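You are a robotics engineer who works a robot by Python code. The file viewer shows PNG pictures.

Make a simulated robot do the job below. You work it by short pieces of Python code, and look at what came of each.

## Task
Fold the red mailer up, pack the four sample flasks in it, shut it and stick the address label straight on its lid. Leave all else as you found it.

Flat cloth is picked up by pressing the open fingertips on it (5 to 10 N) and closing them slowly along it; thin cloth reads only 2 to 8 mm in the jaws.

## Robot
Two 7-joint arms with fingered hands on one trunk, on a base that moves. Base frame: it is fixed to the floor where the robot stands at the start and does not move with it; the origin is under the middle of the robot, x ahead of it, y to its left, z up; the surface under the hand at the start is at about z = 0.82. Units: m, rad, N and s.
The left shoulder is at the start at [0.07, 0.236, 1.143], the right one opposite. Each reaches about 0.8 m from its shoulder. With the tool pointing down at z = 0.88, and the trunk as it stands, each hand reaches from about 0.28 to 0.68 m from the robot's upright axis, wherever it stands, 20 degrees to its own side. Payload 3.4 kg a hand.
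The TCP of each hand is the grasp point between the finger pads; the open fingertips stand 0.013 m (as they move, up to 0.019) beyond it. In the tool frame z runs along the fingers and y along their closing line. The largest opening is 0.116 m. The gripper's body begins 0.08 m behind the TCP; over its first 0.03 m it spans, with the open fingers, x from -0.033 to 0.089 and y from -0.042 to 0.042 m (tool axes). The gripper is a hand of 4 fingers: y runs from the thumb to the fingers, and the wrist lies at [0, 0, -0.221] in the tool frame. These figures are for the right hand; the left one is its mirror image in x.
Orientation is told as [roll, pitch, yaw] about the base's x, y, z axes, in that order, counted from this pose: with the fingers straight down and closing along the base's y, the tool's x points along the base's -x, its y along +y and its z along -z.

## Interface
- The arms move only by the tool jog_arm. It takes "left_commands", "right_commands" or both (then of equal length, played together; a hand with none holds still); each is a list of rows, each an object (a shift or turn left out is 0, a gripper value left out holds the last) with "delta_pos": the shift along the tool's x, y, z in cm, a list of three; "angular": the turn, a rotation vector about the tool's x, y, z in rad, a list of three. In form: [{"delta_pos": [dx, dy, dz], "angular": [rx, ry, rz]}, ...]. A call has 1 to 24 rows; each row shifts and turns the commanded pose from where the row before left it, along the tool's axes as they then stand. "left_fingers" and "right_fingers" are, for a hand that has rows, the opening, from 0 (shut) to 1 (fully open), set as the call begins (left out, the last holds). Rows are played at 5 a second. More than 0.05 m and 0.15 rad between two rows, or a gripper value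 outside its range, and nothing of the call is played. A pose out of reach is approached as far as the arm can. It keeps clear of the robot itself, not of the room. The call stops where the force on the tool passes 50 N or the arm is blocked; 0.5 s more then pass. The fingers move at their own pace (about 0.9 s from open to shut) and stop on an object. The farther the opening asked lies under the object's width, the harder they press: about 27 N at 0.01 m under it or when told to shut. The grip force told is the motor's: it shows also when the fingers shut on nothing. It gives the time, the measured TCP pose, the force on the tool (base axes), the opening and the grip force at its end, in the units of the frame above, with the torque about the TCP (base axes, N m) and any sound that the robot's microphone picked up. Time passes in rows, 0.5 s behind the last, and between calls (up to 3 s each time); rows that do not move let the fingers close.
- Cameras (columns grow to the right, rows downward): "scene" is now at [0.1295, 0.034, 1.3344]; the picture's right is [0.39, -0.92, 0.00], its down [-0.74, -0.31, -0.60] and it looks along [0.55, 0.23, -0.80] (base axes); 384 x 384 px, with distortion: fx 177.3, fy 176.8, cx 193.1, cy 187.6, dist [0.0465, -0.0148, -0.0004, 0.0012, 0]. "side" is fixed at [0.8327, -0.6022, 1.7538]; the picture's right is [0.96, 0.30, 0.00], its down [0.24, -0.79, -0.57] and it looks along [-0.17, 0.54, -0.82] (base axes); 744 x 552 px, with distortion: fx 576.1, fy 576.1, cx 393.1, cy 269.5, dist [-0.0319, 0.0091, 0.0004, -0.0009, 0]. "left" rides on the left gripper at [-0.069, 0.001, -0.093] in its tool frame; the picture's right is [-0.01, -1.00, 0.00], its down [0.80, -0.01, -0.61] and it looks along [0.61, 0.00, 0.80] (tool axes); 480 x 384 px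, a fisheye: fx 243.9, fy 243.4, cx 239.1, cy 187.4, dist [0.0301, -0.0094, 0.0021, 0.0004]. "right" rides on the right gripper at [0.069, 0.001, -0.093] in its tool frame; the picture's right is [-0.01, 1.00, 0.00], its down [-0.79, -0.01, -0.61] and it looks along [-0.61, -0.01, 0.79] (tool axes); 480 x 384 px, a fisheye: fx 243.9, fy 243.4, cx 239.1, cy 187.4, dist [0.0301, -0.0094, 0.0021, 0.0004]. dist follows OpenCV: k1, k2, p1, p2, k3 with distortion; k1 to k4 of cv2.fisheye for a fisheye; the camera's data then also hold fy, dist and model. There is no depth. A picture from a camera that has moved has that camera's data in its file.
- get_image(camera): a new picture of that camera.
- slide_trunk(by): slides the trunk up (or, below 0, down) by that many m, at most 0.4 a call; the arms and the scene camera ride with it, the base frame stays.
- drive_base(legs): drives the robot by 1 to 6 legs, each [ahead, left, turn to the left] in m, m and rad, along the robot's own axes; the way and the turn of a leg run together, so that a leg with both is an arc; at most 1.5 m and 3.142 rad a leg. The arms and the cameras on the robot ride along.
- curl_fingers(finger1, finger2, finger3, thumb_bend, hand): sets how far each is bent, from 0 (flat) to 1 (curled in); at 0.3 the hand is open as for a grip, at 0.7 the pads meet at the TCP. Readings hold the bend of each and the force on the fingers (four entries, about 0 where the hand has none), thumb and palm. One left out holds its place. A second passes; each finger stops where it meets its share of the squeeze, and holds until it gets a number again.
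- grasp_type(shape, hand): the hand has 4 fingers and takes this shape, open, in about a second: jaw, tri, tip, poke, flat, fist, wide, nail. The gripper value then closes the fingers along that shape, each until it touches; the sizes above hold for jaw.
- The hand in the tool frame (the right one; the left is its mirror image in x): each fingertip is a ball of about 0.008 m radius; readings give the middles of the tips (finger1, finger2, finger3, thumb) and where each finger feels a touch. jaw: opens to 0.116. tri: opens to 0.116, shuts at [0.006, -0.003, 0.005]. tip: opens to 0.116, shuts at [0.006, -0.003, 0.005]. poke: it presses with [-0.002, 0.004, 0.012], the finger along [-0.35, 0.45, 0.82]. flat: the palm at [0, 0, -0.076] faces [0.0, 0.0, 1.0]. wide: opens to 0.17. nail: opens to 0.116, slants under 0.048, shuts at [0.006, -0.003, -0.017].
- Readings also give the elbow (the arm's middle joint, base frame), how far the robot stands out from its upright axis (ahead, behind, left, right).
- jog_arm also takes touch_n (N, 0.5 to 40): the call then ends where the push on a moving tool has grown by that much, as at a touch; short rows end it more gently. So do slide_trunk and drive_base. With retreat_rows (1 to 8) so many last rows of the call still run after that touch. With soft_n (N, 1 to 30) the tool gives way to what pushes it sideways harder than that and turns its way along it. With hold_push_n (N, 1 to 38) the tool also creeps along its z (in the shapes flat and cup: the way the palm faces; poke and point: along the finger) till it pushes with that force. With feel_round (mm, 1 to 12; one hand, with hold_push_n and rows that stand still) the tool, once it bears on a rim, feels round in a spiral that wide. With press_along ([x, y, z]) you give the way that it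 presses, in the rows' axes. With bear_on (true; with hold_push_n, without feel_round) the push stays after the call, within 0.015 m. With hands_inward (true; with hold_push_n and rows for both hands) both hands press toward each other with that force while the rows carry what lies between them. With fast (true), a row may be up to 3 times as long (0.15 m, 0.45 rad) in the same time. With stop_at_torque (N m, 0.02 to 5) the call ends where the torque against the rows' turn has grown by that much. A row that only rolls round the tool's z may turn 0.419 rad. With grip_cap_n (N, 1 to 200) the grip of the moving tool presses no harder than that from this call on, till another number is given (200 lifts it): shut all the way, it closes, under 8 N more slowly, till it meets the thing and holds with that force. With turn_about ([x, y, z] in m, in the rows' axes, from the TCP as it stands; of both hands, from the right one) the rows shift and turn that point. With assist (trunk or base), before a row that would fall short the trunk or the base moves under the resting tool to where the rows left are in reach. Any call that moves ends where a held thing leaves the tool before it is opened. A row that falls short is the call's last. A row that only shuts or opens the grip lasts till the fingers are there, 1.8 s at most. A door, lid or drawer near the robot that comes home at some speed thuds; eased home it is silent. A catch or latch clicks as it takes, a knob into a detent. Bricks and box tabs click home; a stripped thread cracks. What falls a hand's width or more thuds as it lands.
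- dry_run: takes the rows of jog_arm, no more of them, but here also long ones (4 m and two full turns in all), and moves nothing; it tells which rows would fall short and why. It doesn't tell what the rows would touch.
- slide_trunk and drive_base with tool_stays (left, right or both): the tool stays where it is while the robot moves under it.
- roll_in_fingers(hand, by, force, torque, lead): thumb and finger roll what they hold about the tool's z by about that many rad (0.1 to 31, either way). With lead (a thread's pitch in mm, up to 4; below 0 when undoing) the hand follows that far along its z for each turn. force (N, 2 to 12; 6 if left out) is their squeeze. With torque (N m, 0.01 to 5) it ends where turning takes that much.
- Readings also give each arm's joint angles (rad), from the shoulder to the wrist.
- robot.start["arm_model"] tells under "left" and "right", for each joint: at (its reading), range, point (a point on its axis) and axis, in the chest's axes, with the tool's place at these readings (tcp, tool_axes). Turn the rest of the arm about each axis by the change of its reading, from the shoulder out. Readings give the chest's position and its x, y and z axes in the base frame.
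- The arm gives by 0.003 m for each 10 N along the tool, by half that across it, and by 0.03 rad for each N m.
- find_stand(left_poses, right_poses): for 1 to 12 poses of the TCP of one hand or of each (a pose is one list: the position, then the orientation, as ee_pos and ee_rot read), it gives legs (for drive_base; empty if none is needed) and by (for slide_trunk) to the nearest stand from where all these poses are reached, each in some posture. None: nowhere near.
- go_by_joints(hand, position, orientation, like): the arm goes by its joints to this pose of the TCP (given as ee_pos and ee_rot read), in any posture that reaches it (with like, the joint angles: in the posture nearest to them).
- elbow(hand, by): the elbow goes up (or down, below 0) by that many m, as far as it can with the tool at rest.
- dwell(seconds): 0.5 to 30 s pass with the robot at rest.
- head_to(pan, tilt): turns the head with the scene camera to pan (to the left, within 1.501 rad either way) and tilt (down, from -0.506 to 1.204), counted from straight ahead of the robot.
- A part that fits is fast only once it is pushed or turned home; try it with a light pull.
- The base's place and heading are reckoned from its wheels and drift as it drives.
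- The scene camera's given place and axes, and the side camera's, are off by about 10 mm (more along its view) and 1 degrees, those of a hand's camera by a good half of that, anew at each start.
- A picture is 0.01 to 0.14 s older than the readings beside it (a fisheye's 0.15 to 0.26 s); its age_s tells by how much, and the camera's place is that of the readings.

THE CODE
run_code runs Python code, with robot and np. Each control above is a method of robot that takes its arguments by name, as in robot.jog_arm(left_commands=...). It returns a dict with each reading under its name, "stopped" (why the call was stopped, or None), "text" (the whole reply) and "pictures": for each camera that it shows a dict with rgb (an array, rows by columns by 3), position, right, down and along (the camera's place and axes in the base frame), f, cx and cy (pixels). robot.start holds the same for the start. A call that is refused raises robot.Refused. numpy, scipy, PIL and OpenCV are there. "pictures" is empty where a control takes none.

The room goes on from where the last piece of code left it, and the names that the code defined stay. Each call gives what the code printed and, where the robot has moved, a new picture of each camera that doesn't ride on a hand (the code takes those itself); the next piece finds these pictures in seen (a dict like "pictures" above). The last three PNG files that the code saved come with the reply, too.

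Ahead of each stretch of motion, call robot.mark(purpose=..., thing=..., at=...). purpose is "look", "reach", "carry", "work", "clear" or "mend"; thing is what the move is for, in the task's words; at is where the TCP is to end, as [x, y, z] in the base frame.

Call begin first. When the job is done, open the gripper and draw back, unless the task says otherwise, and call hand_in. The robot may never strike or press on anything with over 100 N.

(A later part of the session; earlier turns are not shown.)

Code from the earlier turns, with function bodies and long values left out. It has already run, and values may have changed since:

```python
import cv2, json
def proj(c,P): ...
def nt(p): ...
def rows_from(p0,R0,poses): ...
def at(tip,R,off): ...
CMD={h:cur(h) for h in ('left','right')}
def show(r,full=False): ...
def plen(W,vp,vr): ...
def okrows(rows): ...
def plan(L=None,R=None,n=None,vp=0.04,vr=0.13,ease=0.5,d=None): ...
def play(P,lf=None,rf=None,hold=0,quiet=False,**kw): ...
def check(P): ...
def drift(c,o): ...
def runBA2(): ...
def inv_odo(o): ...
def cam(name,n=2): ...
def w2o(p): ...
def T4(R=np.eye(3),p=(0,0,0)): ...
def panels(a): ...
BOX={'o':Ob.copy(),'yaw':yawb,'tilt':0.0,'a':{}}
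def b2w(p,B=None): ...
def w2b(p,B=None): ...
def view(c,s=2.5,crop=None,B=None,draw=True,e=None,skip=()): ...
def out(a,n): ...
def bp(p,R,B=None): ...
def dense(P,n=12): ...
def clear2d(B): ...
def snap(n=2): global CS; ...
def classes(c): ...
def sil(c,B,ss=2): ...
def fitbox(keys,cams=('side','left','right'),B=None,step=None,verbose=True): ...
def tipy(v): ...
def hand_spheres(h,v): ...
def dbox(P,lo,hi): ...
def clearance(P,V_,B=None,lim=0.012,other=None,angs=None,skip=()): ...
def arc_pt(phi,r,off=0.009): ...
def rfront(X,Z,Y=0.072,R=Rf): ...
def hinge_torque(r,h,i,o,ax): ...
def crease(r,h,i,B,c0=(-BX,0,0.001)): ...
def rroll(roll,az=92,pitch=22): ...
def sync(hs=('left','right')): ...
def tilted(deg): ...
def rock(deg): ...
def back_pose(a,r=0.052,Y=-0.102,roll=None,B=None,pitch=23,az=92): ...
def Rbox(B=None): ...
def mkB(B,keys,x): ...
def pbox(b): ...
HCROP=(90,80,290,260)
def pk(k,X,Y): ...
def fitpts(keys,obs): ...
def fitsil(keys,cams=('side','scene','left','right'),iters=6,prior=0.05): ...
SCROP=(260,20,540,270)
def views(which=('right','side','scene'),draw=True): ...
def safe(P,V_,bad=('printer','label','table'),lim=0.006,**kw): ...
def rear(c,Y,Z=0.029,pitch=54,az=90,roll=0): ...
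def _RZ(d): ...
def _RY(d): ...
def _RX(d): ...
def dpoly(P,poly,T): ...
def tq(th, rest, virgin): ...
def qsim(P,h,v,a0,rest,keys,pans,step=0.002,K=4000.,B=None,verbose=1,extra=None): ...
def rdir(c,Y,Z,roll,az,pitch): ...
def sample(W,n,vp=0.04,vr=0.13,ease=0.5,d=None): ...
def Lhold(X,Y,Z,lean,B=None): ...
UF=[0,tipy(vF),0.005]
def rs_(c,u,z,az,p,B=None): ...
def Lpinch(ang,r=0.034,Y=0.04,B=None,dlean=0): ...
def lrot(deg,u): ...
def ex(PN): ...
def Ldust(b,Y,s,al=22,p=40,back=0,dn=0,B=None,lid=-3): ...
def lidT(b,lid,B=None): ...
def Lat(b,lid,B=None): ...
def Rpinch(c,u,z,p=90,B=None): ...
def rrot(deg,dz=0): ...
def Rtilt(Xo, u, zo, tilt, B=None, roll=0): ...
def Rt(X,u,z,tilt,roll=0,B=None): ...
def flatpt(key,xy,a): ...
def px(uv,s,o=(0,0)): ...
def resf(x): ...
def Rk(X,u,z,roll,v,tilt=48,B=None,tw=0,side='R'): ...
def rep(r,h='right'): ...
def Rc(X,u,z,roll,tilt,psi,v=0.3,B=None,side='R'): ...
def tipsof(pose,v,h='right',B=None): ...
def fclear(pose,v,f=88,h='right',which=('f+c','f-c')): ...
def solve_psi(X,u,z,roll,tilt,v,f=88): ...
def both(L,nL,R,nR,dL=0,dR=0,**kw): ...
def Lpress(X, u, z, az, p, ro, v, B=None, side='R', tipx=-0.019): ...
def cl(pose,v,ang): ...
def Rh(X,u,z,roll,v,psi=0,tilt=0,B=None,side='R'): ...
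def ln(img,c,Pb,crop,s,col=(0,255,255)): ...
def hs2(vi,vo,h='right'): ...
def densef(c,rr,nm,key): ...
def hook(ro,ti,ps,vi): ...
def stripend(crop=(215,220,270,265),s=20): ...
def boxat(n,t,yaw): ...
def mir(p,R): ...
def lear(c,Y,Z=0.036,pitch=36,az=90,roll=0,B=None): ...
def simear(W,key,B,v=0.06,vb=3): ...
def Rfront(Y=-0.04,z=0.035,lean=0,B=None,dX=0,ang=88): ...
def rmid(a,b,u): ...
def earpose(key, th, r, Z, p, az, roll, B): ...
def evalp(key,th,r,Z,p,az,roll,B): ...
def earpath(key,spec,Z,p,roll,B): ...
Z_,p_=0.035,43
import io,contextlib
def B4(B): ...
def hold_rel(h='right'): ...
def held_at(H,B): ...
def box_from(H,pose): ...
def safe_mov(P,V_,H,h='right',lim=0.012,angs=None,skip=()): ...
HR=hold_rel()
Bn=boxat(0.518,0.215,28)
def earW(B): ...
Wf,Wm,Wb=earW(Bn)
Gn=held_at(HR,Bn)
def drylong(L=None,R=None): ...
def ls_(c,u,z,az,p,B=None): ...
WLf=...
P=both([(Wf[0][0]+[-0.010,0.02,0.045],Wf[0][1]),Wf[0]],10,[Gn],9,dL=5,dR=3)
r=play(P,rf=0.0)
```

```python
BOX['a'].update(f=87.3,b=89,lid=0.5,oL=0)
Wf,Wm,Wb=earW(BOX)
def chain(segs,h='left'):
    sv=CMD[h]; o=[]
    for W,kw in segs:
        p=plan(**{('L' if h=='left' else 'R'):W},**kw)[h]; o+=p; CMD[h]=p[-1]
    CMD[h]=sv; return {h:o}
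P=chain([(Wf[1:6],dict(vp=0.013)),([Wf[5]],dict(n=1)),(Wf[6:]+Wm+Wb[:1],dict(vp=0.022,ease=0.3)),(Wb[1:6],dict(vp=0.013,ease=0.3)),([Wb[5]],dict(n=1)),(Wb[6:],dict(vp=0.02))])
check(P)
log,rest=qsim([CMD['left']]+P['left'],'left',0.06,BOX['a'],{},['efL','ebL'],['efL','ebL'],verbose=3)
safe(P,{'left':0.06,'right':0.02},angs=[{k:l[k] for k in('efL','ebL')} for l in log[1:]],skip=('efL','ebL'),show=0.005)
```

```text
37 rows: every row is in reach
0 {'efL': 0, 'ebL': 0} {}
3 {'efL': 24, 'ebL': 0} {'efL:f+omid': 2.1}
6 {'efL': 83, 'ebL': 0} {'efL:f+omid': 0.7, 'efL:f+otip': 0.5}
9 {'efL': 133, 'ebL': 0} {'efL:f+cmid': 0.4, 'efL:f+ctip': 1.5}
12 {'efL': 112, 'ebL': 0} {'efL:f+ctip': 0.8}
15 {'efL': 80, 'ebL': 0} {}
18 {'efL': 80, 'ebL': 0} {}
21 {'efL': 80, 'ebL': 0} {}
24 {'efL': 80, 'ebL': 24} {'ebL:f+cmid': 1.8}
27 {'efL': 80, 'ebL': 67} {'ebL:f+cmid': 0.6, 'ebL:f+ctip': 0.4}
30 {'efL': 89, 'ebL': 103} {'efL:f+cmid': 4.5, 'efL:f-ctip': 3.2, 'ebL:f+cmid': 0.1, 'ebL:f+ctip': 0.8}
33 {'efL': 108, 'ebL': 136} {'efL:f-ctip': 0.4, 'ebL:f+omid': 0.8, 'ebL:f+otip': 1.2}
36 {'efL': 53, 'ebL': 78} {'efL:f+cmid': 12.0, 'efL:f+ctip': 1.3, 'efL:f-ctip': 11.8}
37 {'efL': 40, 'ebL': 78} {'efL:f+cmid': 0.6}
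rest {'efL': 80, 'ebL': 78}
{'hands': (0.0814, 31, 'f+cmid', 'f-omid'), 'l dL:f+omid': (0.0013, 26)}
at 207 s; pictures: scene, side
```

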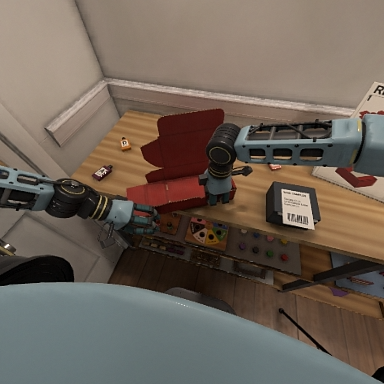

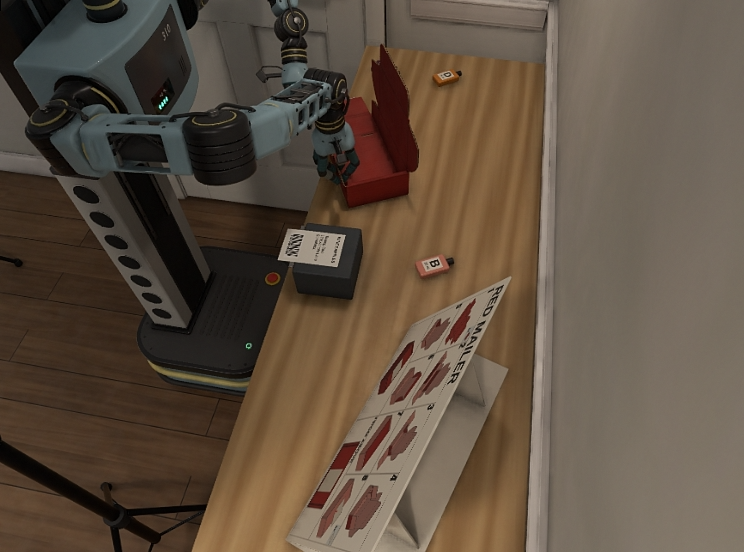

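```python
for spec in ([(0.106,0.16,90),(0.075,0.154,90),(0.046,0.142,88),(0.031,0.122,86),(0.029,0.104,85),(0.029,0.092,85),(0.029,0.11,85),(0.024,0.15,85)],
             [(0.106,0.16,90),(0.075,0.154,90),(0.046,0.142,90),(0.031,0.122,90),(0.029,0.104,90),(0.029,0.093,90),(0.029,0.11,90),(0.024,0.15,90)]):
  for dx,dy in((0,0),(0.002,-0.002),(-0.002,0.002)):
    Wb=[lear(c+dx,Y+dy,Z_,p_,az,0,BOX) for c,Y,az in spec]
    sv=CMD['left']; CMD['left']=Wb[0]; Q=plan(L=Wb[1:],vp=0.006,vr=0.08,ease=0); CMD['left']=sv
    log,rest=qsim([Wb[0]]+Q['left'],'left',0.06,BOX['a'],{},['ebL'],['ebL'],verbose=0)
    print(max(l['ebL'] for l in log))
    safe(Q,{'left':0.06,'right':0.02},angs=[{'ebL':l['ebL'],'efL':78} for l in log[1:]],skip=('ebL',),show=0.005)
```

```text
rest {'ebL': 84}
141.78926485737165
{'hands': (0.0972, 19, 'f+cmid', 'f-omid'), 'l dL:f+omid': (0.0005, 11), 'l dL:f+oprox': (0.0035, 12), 'l efL:f-ctip': (0.005, 17), 'l efL:f-cmid': (0.0034, 19)}
rest {'ebL': 92}
149.67827229325164
{'hands': (0.0959, 19, 'f+cmid', 'f-omid'), 'l dL:f+omid': (-0.0018, 11), 'l dL:f+oprox': (0.0009, 12)}
rest {'ebL': 76}
134.05312777074099
{'hands': (0.0985, 19, 'f+cmid', 'f-omid'), 'l dL:f+omid': (0.0028, 11), 'l efL:f+cmid': (0.0045, 23), 'l efL:f-ctip': (0.003, 21), 'l efL:f-cmid': (0.0014, 19), 'l efL:f+ctip': (0.0048, 23)}
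rest {'ebL': 85}
143.20565550856057
{'hands': (0.0998, 19, 'f+cmid', 'f-omid'), 'l dL:f+omid': (-0.0001, 11), 'l dL:f+oprox': (0.0023, 12), 'l dL:palm': (0.0047, 19)}
rest {'ebL': 93}
150.9866119291823
{'hands': (0.0985, 19, 'f+cmid', 'f-omid'), 'l dL:f+omid': (-0.0024, 12), 'l dL:f+oprox': (-0.0002, 12), 'l dL:palm': (0.0026, 19)}
rest {'ebL': 78}
135.55366705193762
{'hands': (0.1011, 19, 'f+cmid', 'f-omid'), 'l dL:f+omid': (0.0022, 11), 'l dL:f+oprox': (0.005, 12), 'l efL:f+cmid': (0.0045, 23), 'l efL:f-ctip': (0.004, 18), 'l efL:f-cmid': (0.004, 19), 'l efL:f+ctip': (0.0046, 23)}
at 207 s; pictures: none, as the robot has not moved
```

```python
P=chain([(Wf[1:6],dict(vp=0.013)),([Wf[5]],dict(n=1)),(Wf[6:]+Wm+[lear(0.106,0.16,Z_,p_,90,0,BOX)],dict(vp=0.022,ease=0.3))])
print(len(P['left']))
robot.mark(purpose='work',thing='left front ear of the red mailer',at=Wf[5][0].round(3).tolist())
r=play(P,hold=0)
snap()
fitsil(['x','y','yaw','b','lid','efL'])
out(np.hstack([view(CS['side'],3,SCROP),view(CS['scene'],750/180,HCROP)[:750]]),'a.png')
out(np.hstack([view(CS['left'],1.8,e=None),view(CS['right'],1.8)]),'b.png'); rep(r,'left')
```

```text
21
t: 211.9
left_ee_pos: [0.4791, 0.4765, 0.8514]
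left_ee_rot: [0.823, -0.005, -2.54]
left_wrist_force: [0.3, -1.0, 0.3]
left_finger_gap: 0.0071
left_grasp_force: 0.1
left_finger forces: [0.0, 0.0, 0.0, 0.0, 0.0, 0.0]
left_joint angles: [-0.848, 2.007, 0.19, 1.744, -0.08, 0.569, 1.346]
left_elbow: [0.1592, 0.6292, 1.1991]
right_ee_pos: [0.4559, 0.2047, 0.8635]
right_ee_rot: [-0.037, -0.002, 2.179]
right_wrist_force: [-0.4, -0.2, 0.0]
right_finger_gap: 0.0001
right_grasp_force: 26.7
right_finger forces: [25.7, 25.2, 25.2, 0.0, 25.7, 0.1]
right_touch: [[0.0187, 0.002, 0.0043], [-0.0193, 0.0021, 0.0035], [-0.0189, -0.0012, 0.0035], [0.019, -0.0002, 0.004]]
right_joint angles: [1.758, 0.18, -1.937, 1.648, 1.707, -1.204, -2.211]
right_elbow: [0.4041, -0.0911, 1.1851]
left joints allow a turn about the tool's z of: [4.712, -2.269]
left off plan mm [-0.2 -1.8 -0.4] deg 0.3
box n,t [0.5197 0.2162] dz 0.0005 yaw rel 27.4 tilt 0.0 roll 0.0 {'f': 87.3, 'efL': -1.3, 'efR': 90.0, 'b': 88.8, 'lid': 0.8, 'ebR': 90.0, 'tuck': 0.0, 'oR': 90.0, 'sR': 90.0, 'iR': 180.0, 'dL': 0.0, 'oL': 0.0}
{'side': 145, 'scene': 141, 'left': 114, 'right': 81} rms 1.34
left tips [[84.5, 158.8, 34.7], [122.4, 159.6, 34.7], [121.7, 173.4, 17.7], [85.1, 176.1, 18.7]] F [-0.3 -1.   0.3] [0.67, 0.68, 0.68, 0.67]
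at 212 s; pictures: scene, side, a.png, b.png
```

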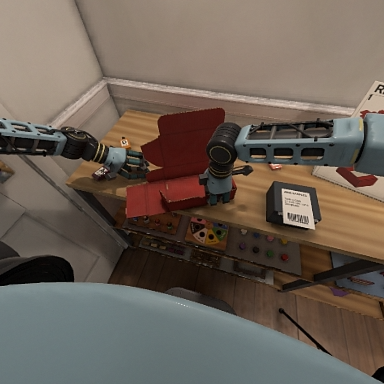

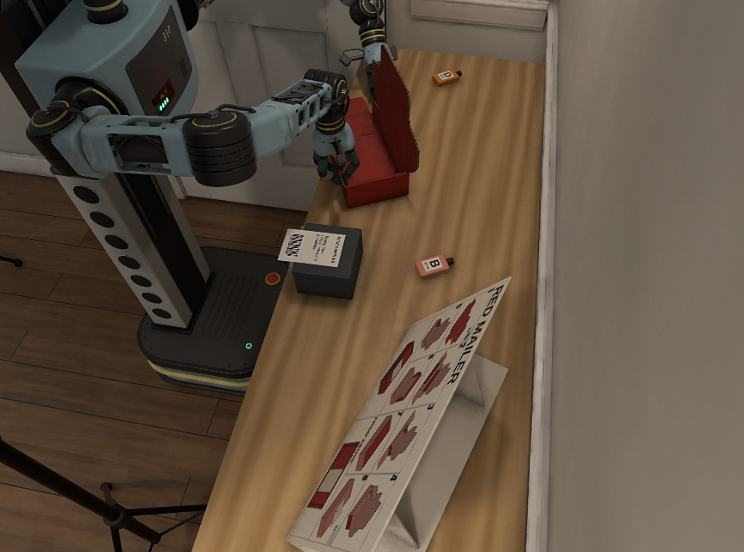

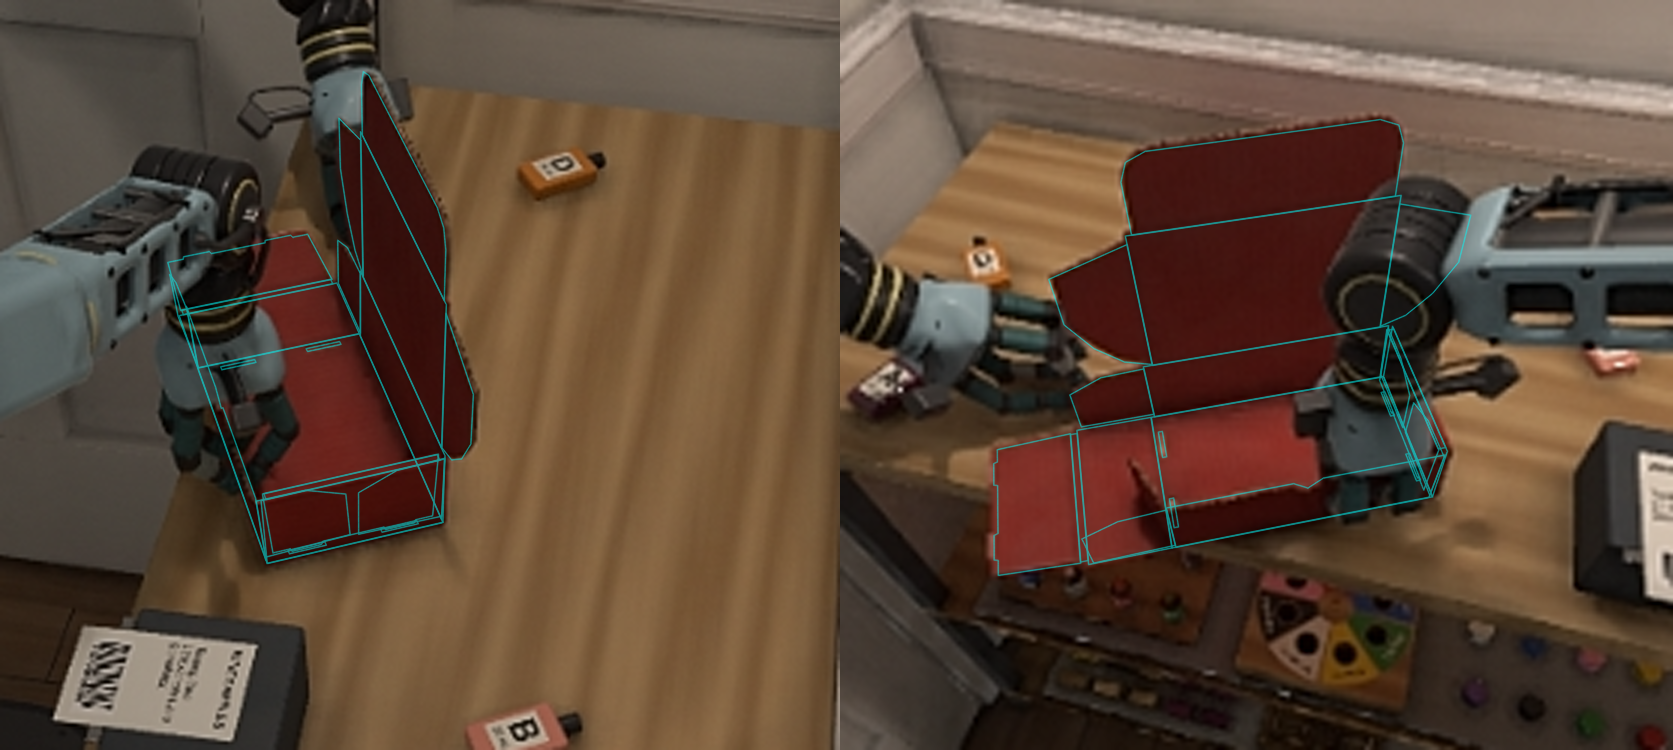

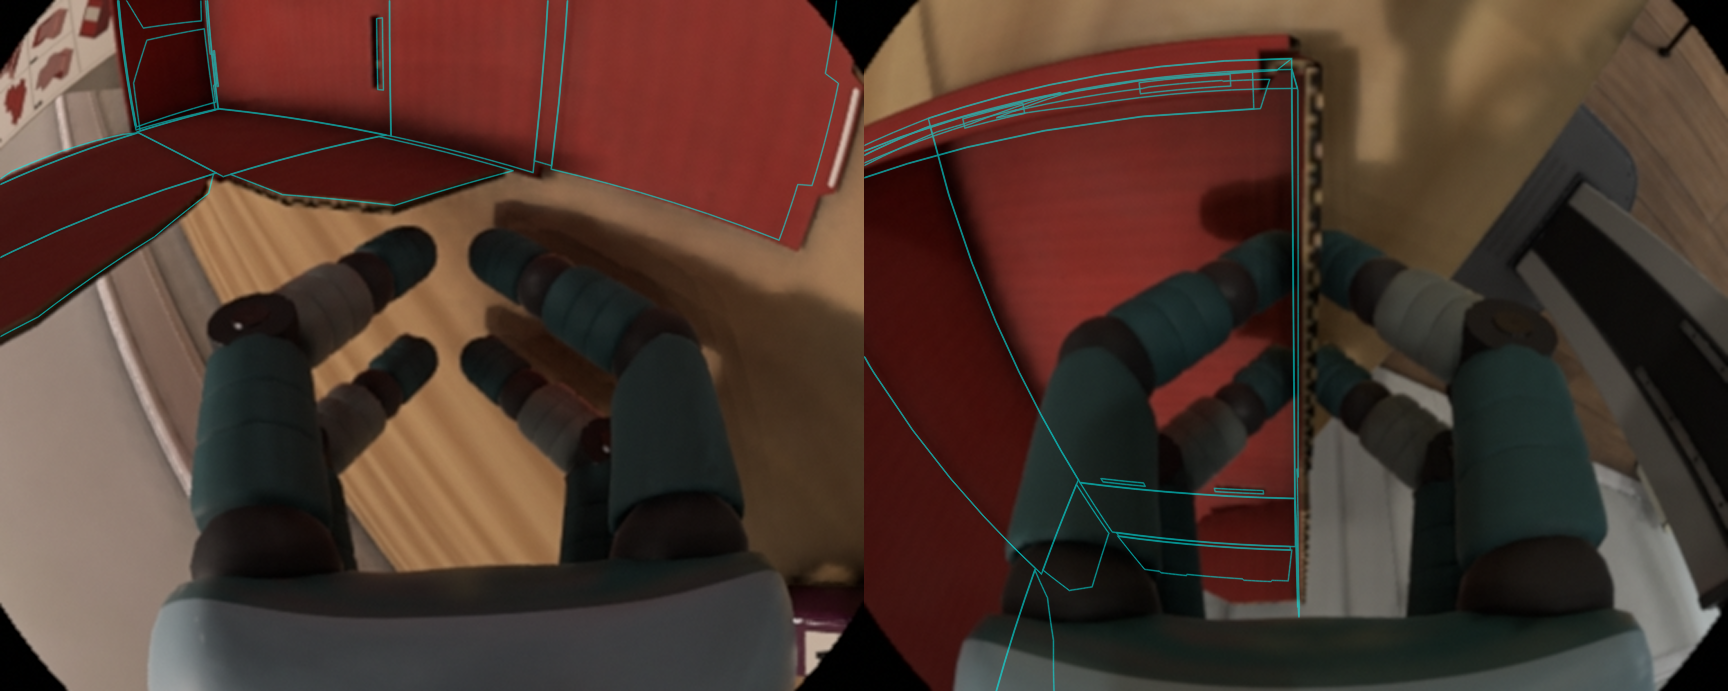

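```python
BOX['a'].update(efL=75)
def ovl(c,s,crop,variants,keys,e=None):
    a=view(c,s,crop,draw=False,e=e); o=np.array(crop[:2]); cols=[(0,255,255),(255,255,0),(0,255,0),(255,128,255),(255,255,255)]
    for v,col in zip(variants,cols):
        PN=panels(dict(BOX['a'],**v))
        for k in keys:
            Pp=PN[k][0]; Q=np.concatenate([np.linspace(Pp[i],Pp[(i+1)%len(Pp)],8) for i in range(len(Pp))])
            uv=(proj(c,b2w(Q))-o+0.5)*s-0.5; cv2.polylines(a,[(uv*16).astype(np.int32)],True,col,1,cv2.LINE_AA,4)
    return a
out(np.hstack([ovl(CS['scene'],14,(145,175,195,225),[{'efL':65},{'efL':75},{'efL':85}],['efL']),view(CS['scene'],14,(145,175,195,225),draw=False)]),'a.png')
Bsv=mkB(BOX,[],[])
fitsil(['x','y','z','yaw','roll','b','lid','oL'])
out(np.hstack([view(CS['left'],1.8,e=None),view(CS['right'],1.8)]),'b.png')
```

```text
box n,t [0.5183 0.218 ] dz 0.0007 yaw rel 27.4 tilt 0.0 roll 0.9 {'f': 87.3, 'efL': 75.0, 'efR': 90.0, 'b': 88.6, 'lid': 0.9, 'ebR': 90.0, 'tuck': 0.0, 'oR': 90.0, 'sR': 90.0, 'iR': 180.0, 'dL': 0.0, 'oL': -0.8}
{'side': 137, 'scene': 124, 'left': 134, 'right': 54} rms 1.33
at 212 s; pictures: a.png, b.png
```

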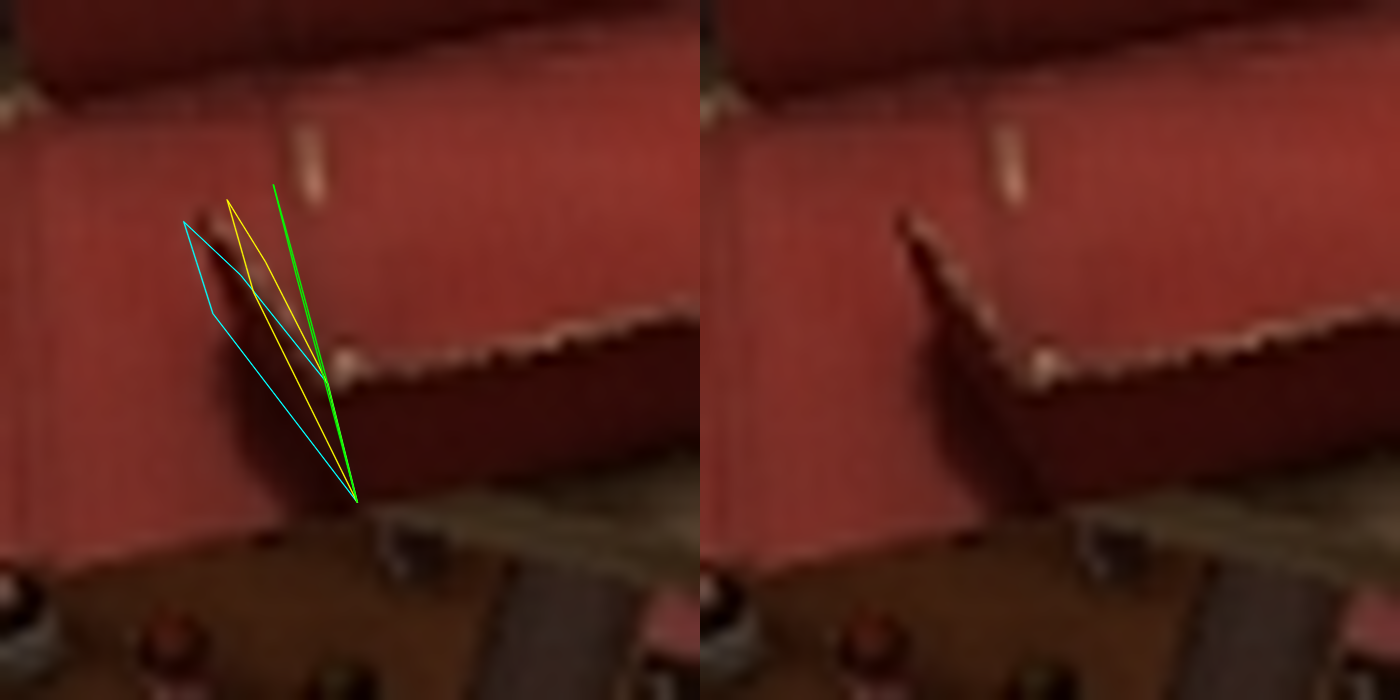

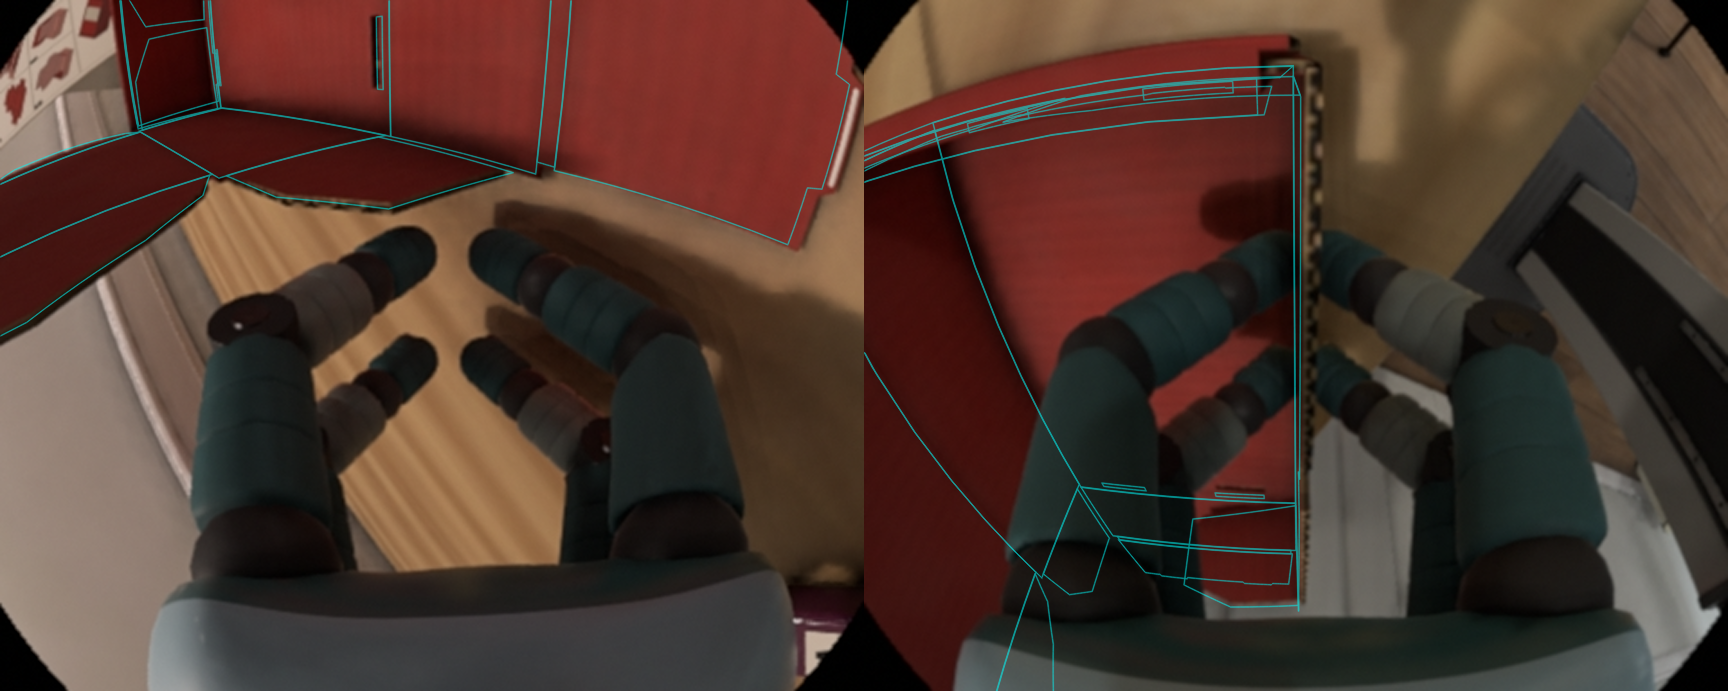

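```python
BOX.update(Bsv); BOX['a'].update(efL=73)
Wb=[lear(c,Y,Z_,p_,az,0,BOX) for c,Y,az in [(0.075,0.155,90),(0.046,0.143,90),(0.031,0.123,90),(0.029,0.105,90),(0.029,0.094,90),(0.029,0.115,90),(0.022,0.155,90)]]
P=chain([(Wb[:5],dict(vp=0.012)),([Wb[4]],dict(n=1)),(Wb[5:],dict(vp=0.018))])
print(len(P['left']))
robot.mark(purpose='work',thing='left back ear of the red mailer',at=Wb[4][0].round(3).tolist())
r=play(P,hold=0)
snap(); BOX['a'].update(ebL=76)
fitsil(['x','y','yaw','b','lid'])
out(np.hstack([view(CS['side'],3,SCROP),view(CS['scene'],750/180,HCROP)[:750]]),'a.png')
out(np.hstack([view(CS['left'],1.8,e=None),view(CS['right'],1.8)]),'b.png'); rep(r,'left')
out(np.hstack([ovl(CS['scene'],14,(140,160,190,210),[{'ebL':65},{'ebL':75},{'ebL':85}],['ebL']),view(CS['scene'],14,(140,160,190,210),draw=False)]),'c.png')
```

```text
15
t: 215.3
left_ee_pos: [0.4132, 0.4255, 0.8511]
left_ee_rot: [0.825, -0.005, -2.54]
left_wrist_force: [-1.0, -0.2, -0.3]
left_finger_gap: 0.0076
left_grasp_force: 0.1
left_finger forces: [0.0, 0.0, 0.0, 0.1, 0.0, 0.0]
left_joint angles: [-0.487, 1.951, -0.188, 2.098, -0.143, 0.358, 1.339]
left_elbow: [0.1126, 0.6327, 1.2152]
right_ee_pos: [0.456, 0.2047, 0.8635]
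right_ee_rot: [-0.036, -0.001, 2.177]
right_wrist_force: [-0.1, 0.1, -0.7]
right_finger_gap: 0.0001
right_grasp_force: 27.1
right_finger forces: [25.7, 25.0, 25.6, 0.0, 25.2, 0.1]
right_touch: [[0.0185, 0.0021, 0.0039], [-0.0198, 0.0016, 0.004], [-0.0192, -0.0009, 0.0035], [0.019, -0.0008, 0.0038]]
right_joint angles: [1.758, 0.18, -1.937, 1.646, 1.707, -1.204, -2.211]
right_elbow: [0.4041, -0.0911, 1.1851]
left joints allow a turn about the tool's z of: [4.887, -2.618]
left off plan mm [-1.  -1.7 -0.7] deg 0.4
box n,t [0.5194 0.2154] dz 0.0005 yaw rel 27.4 tilt 0.0 roll 0.0 {'f': 87.3, 'efL': 73.0, 'efR': 90.0, 'b': 87.8, 'lid': 1.7, 'ebR': 90.0, 'tuck': 0.0, 'oR': 90.0, 'sR': 90.0, 'iR': 180.0, 'dL': 0.0, 'oL': 0.0, 'ebL': 76.0}
{'side': 154, 'scene': 111, 'left': 108, 'right': 57} rms 1.30
left tips [[1.4, 154.7, 33.7], [39.0, 154.5, 34.3], [39.2, 169.0, 17.4], [2.6, 171.6, 18.3]] F [-0.9  0.4 -0.3] [0.68, 0.67, 0.68, 0.67]
at 215 s; pictures: scene, side, a.png, b.png, c.png
```

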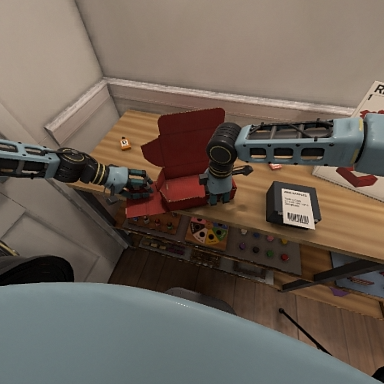

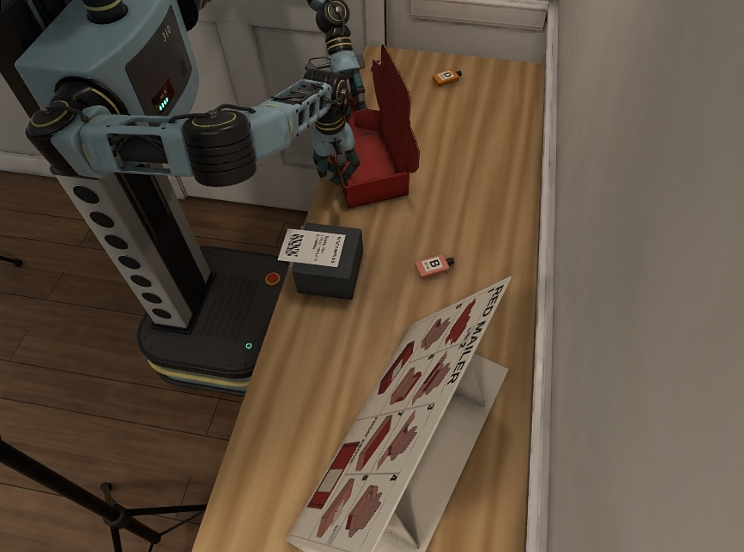

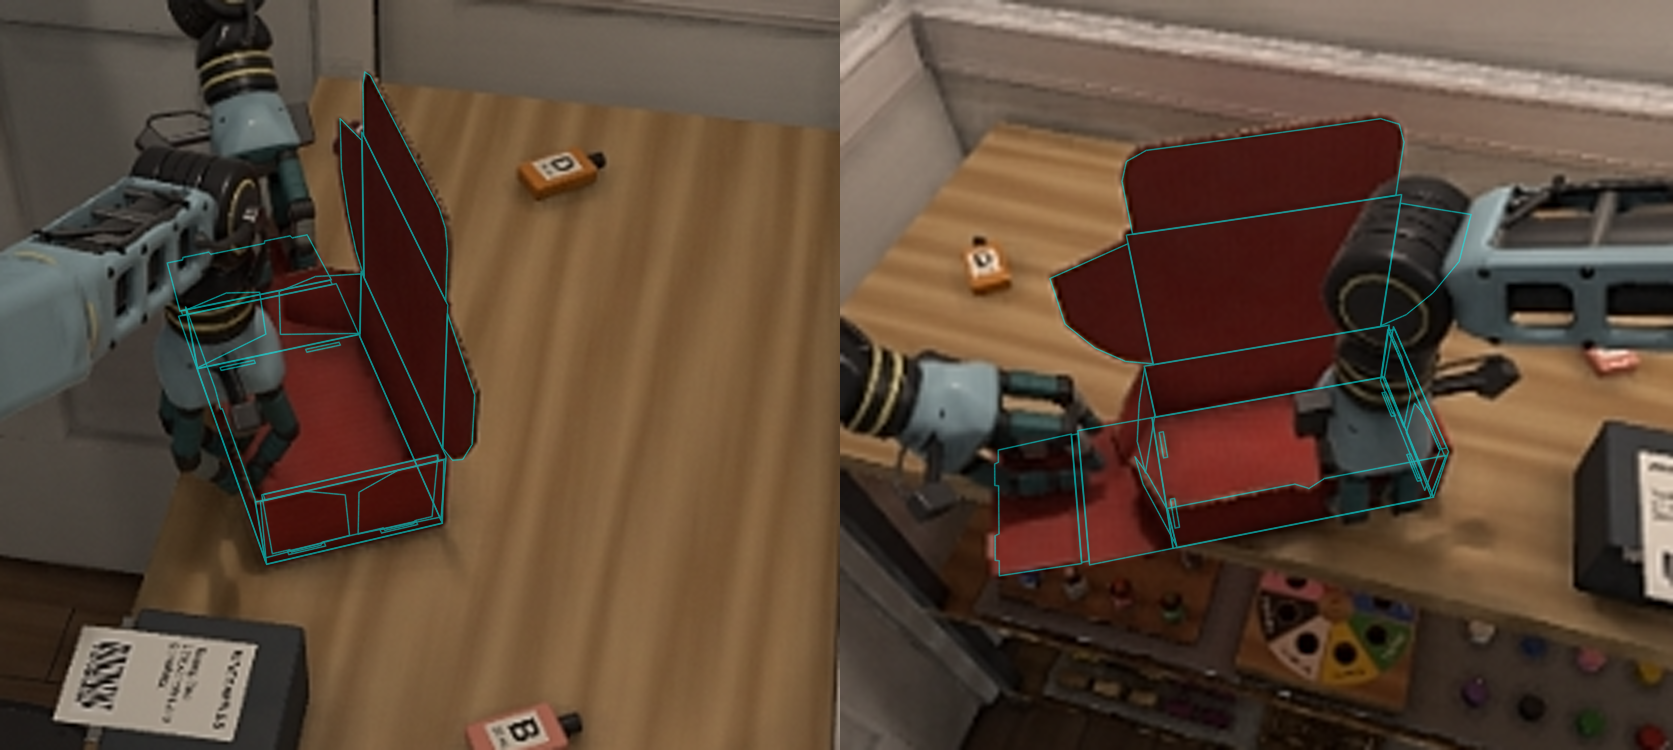

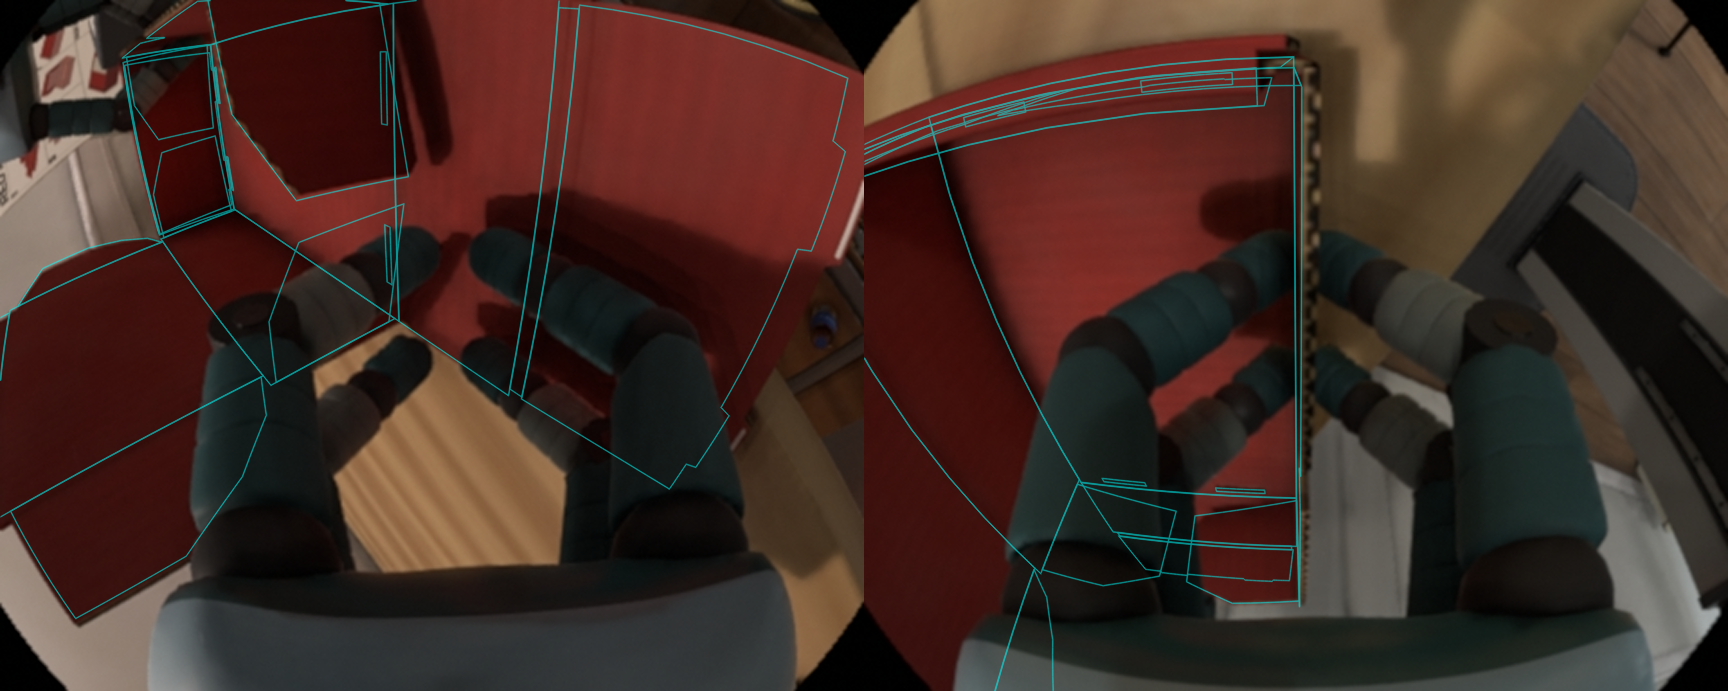

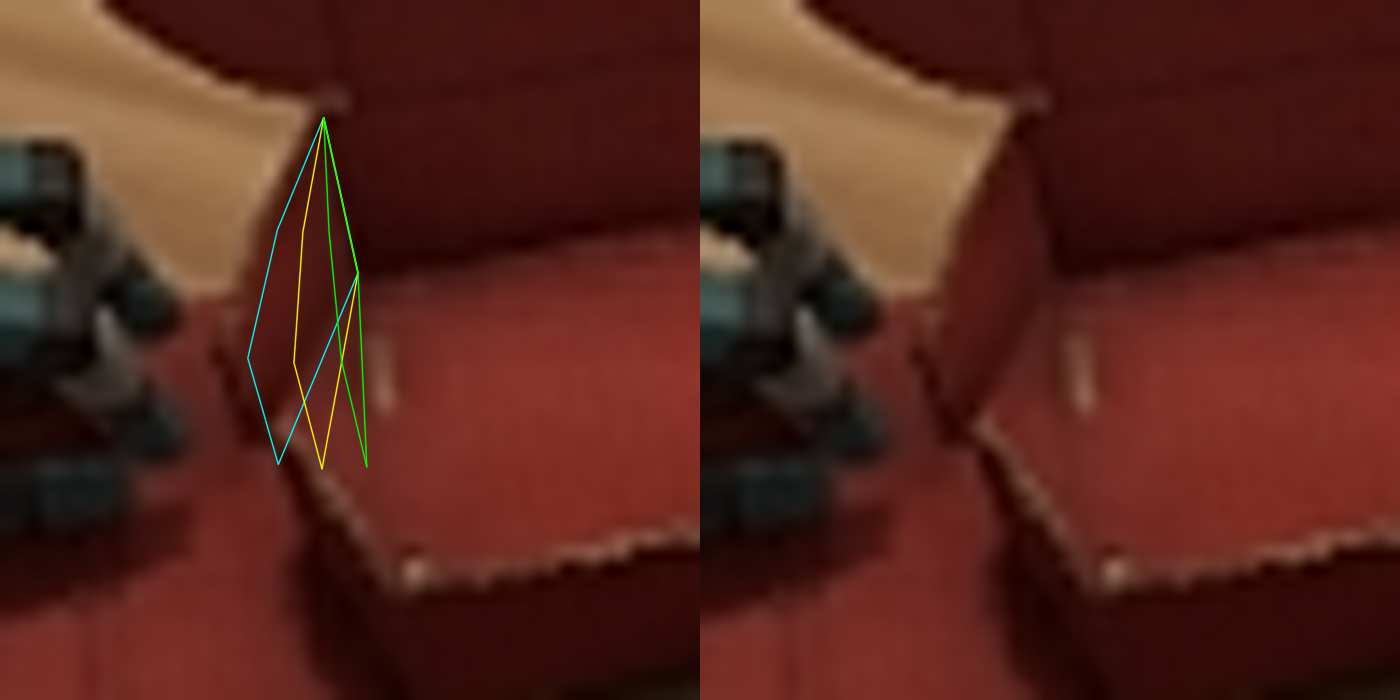

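```python
BOX.update(Bsv); BOX['a'].update(efL=73,ebL=60)
for c0,Yd in((0.0,0.072),(0.003,0.072),(-0.003,0.072),(0.0,0.069)):
    W=[lear(c,Y,Z_,p_,90,0,BOX) for c,Y in [(0.008+c0,0.14),(0.002+c0,0.115),(c0,0.09),(c0,Yd),(c0,0.1),(c0,0.15)]]
    Q=plan(L=W,vp=0.006,vr=0.08,ease=0)
    log,rest=qsim([CMD['left']]+Q['left'],'left',0.06,BOX['a'],{'efL':73.,'ebL':60.},['efL','ebL'],['efL','ebL'],verbose=5 if c0==0 and Yd>0.07 else 0)
    print(c0,Yd,max(l['efL'] for l in log),max(l['ebL'] for l in log))
safe(Q,{'left':0.06,'right':0.02},angs=[{k:l[k] for k in('efL','ebL')} for l in log[1:]],skip=('efL','ebL'),show=0.005)
```

```text
0 {'efL': 73, 'ebL': 60} {}
5 {'efL': 73, 'ebL': 67} {'ebL:f+omid': 0.3}
10 {'efL': 103, 'ebL': 103} {'efL:f+ctip': 0.7, 'ebL:f+omid': 0.2, 'ebL:f+otip': 0.7}
15 {'efL': 132, 'ebL': 132} {'efL:f+ctip': 0.9, 'ebL:f+omid': 0.3, 'ebL:f+otip': 0.6}
20 {'efL': 102, 'ebL': 102} {'efL:f+ctip': 0.5, 'ebL:f+otip': 0.5}
25 {'efL': 74, 'ebL': 74} {}
28 {'efL': 74, 'ebL': 74} {}
rest {'efL': 74, 'ebL': 74}
0.0 0.072 131.7643921448529 132.409803932881
rest {'efL': 73, 'ebL': 76}
0.003 0.072 129.79084658331527 134.47733368652564
rest {'efL': 76, 'ebL': 72}
-0.003 0.072 133.62749383387555 130.23646160202475
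rest {'efL': 76, 'ebL': 76}
0.0 0.069 133.50405798797948 134.13902981874278
{'hands': (0.0708, 14, 'f+cmid', 'f-oprox')}
at 215 s; pictures: none, as the robot has not moved
```

```python
c0,Yd=0.004,0.067
W=[lear(c,Y,Z_,p_,90,0,BOX) for c,Y in [(0.005+c0,0.137),(0.001+c0,0.115),(c0,0.09),(c0,Yd),(c0-0.001,0.1),(c0-0.006,0.15)]]
P=chain([(W[:4],dict(vp=0.013)),([W[3]],dict(n=1))])
robot.mark(purpose='work',thing='left ears of the red mailer',at=W[3][0].round(3).tolist())
r=play(P,quiet=True); rep(r,'left')
snap(1); CS0=CS
out(np.hstack([view(CS['left'],1.8,e=None,draw=False),view(CS['right'],1.8,draw=False)]),'b.png')
out(np.hstack([ovl(CS['scene'],12,(140,160,200,220),[{'ebL':125,'efL':125},{'ebL':135,'efL':135}],['ebL','efL']),view(CS['scene'],12,(140,160,200,220),draw=False)]),'c.png')
out(np.hstack([ovl(CS['left'],1.8,(0,0,480,384),[{'ebL':125,'efL':125},{'ebL':135,'efL':135}],['ebL','efL','b']),ovl(CS['right'],1.8,(0,0,480,384),[{'ebL':125,'efL':125},{'ebL':135,'efL':135}],['ebL','efL'])]),'a.png')
```

```text
left tips [[-18.3, 66.2, 35.0], [20.5, 66.9, 35.9], [19.5, 80.6, 18.7], [-17.1, 83.2, 19.7]] F [-0.2  1.3 -1.1] [0.68, 0.68, 0.68, 0.67]
at 217 s; pictures: scene, side, b.png, c.png, a.png
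```

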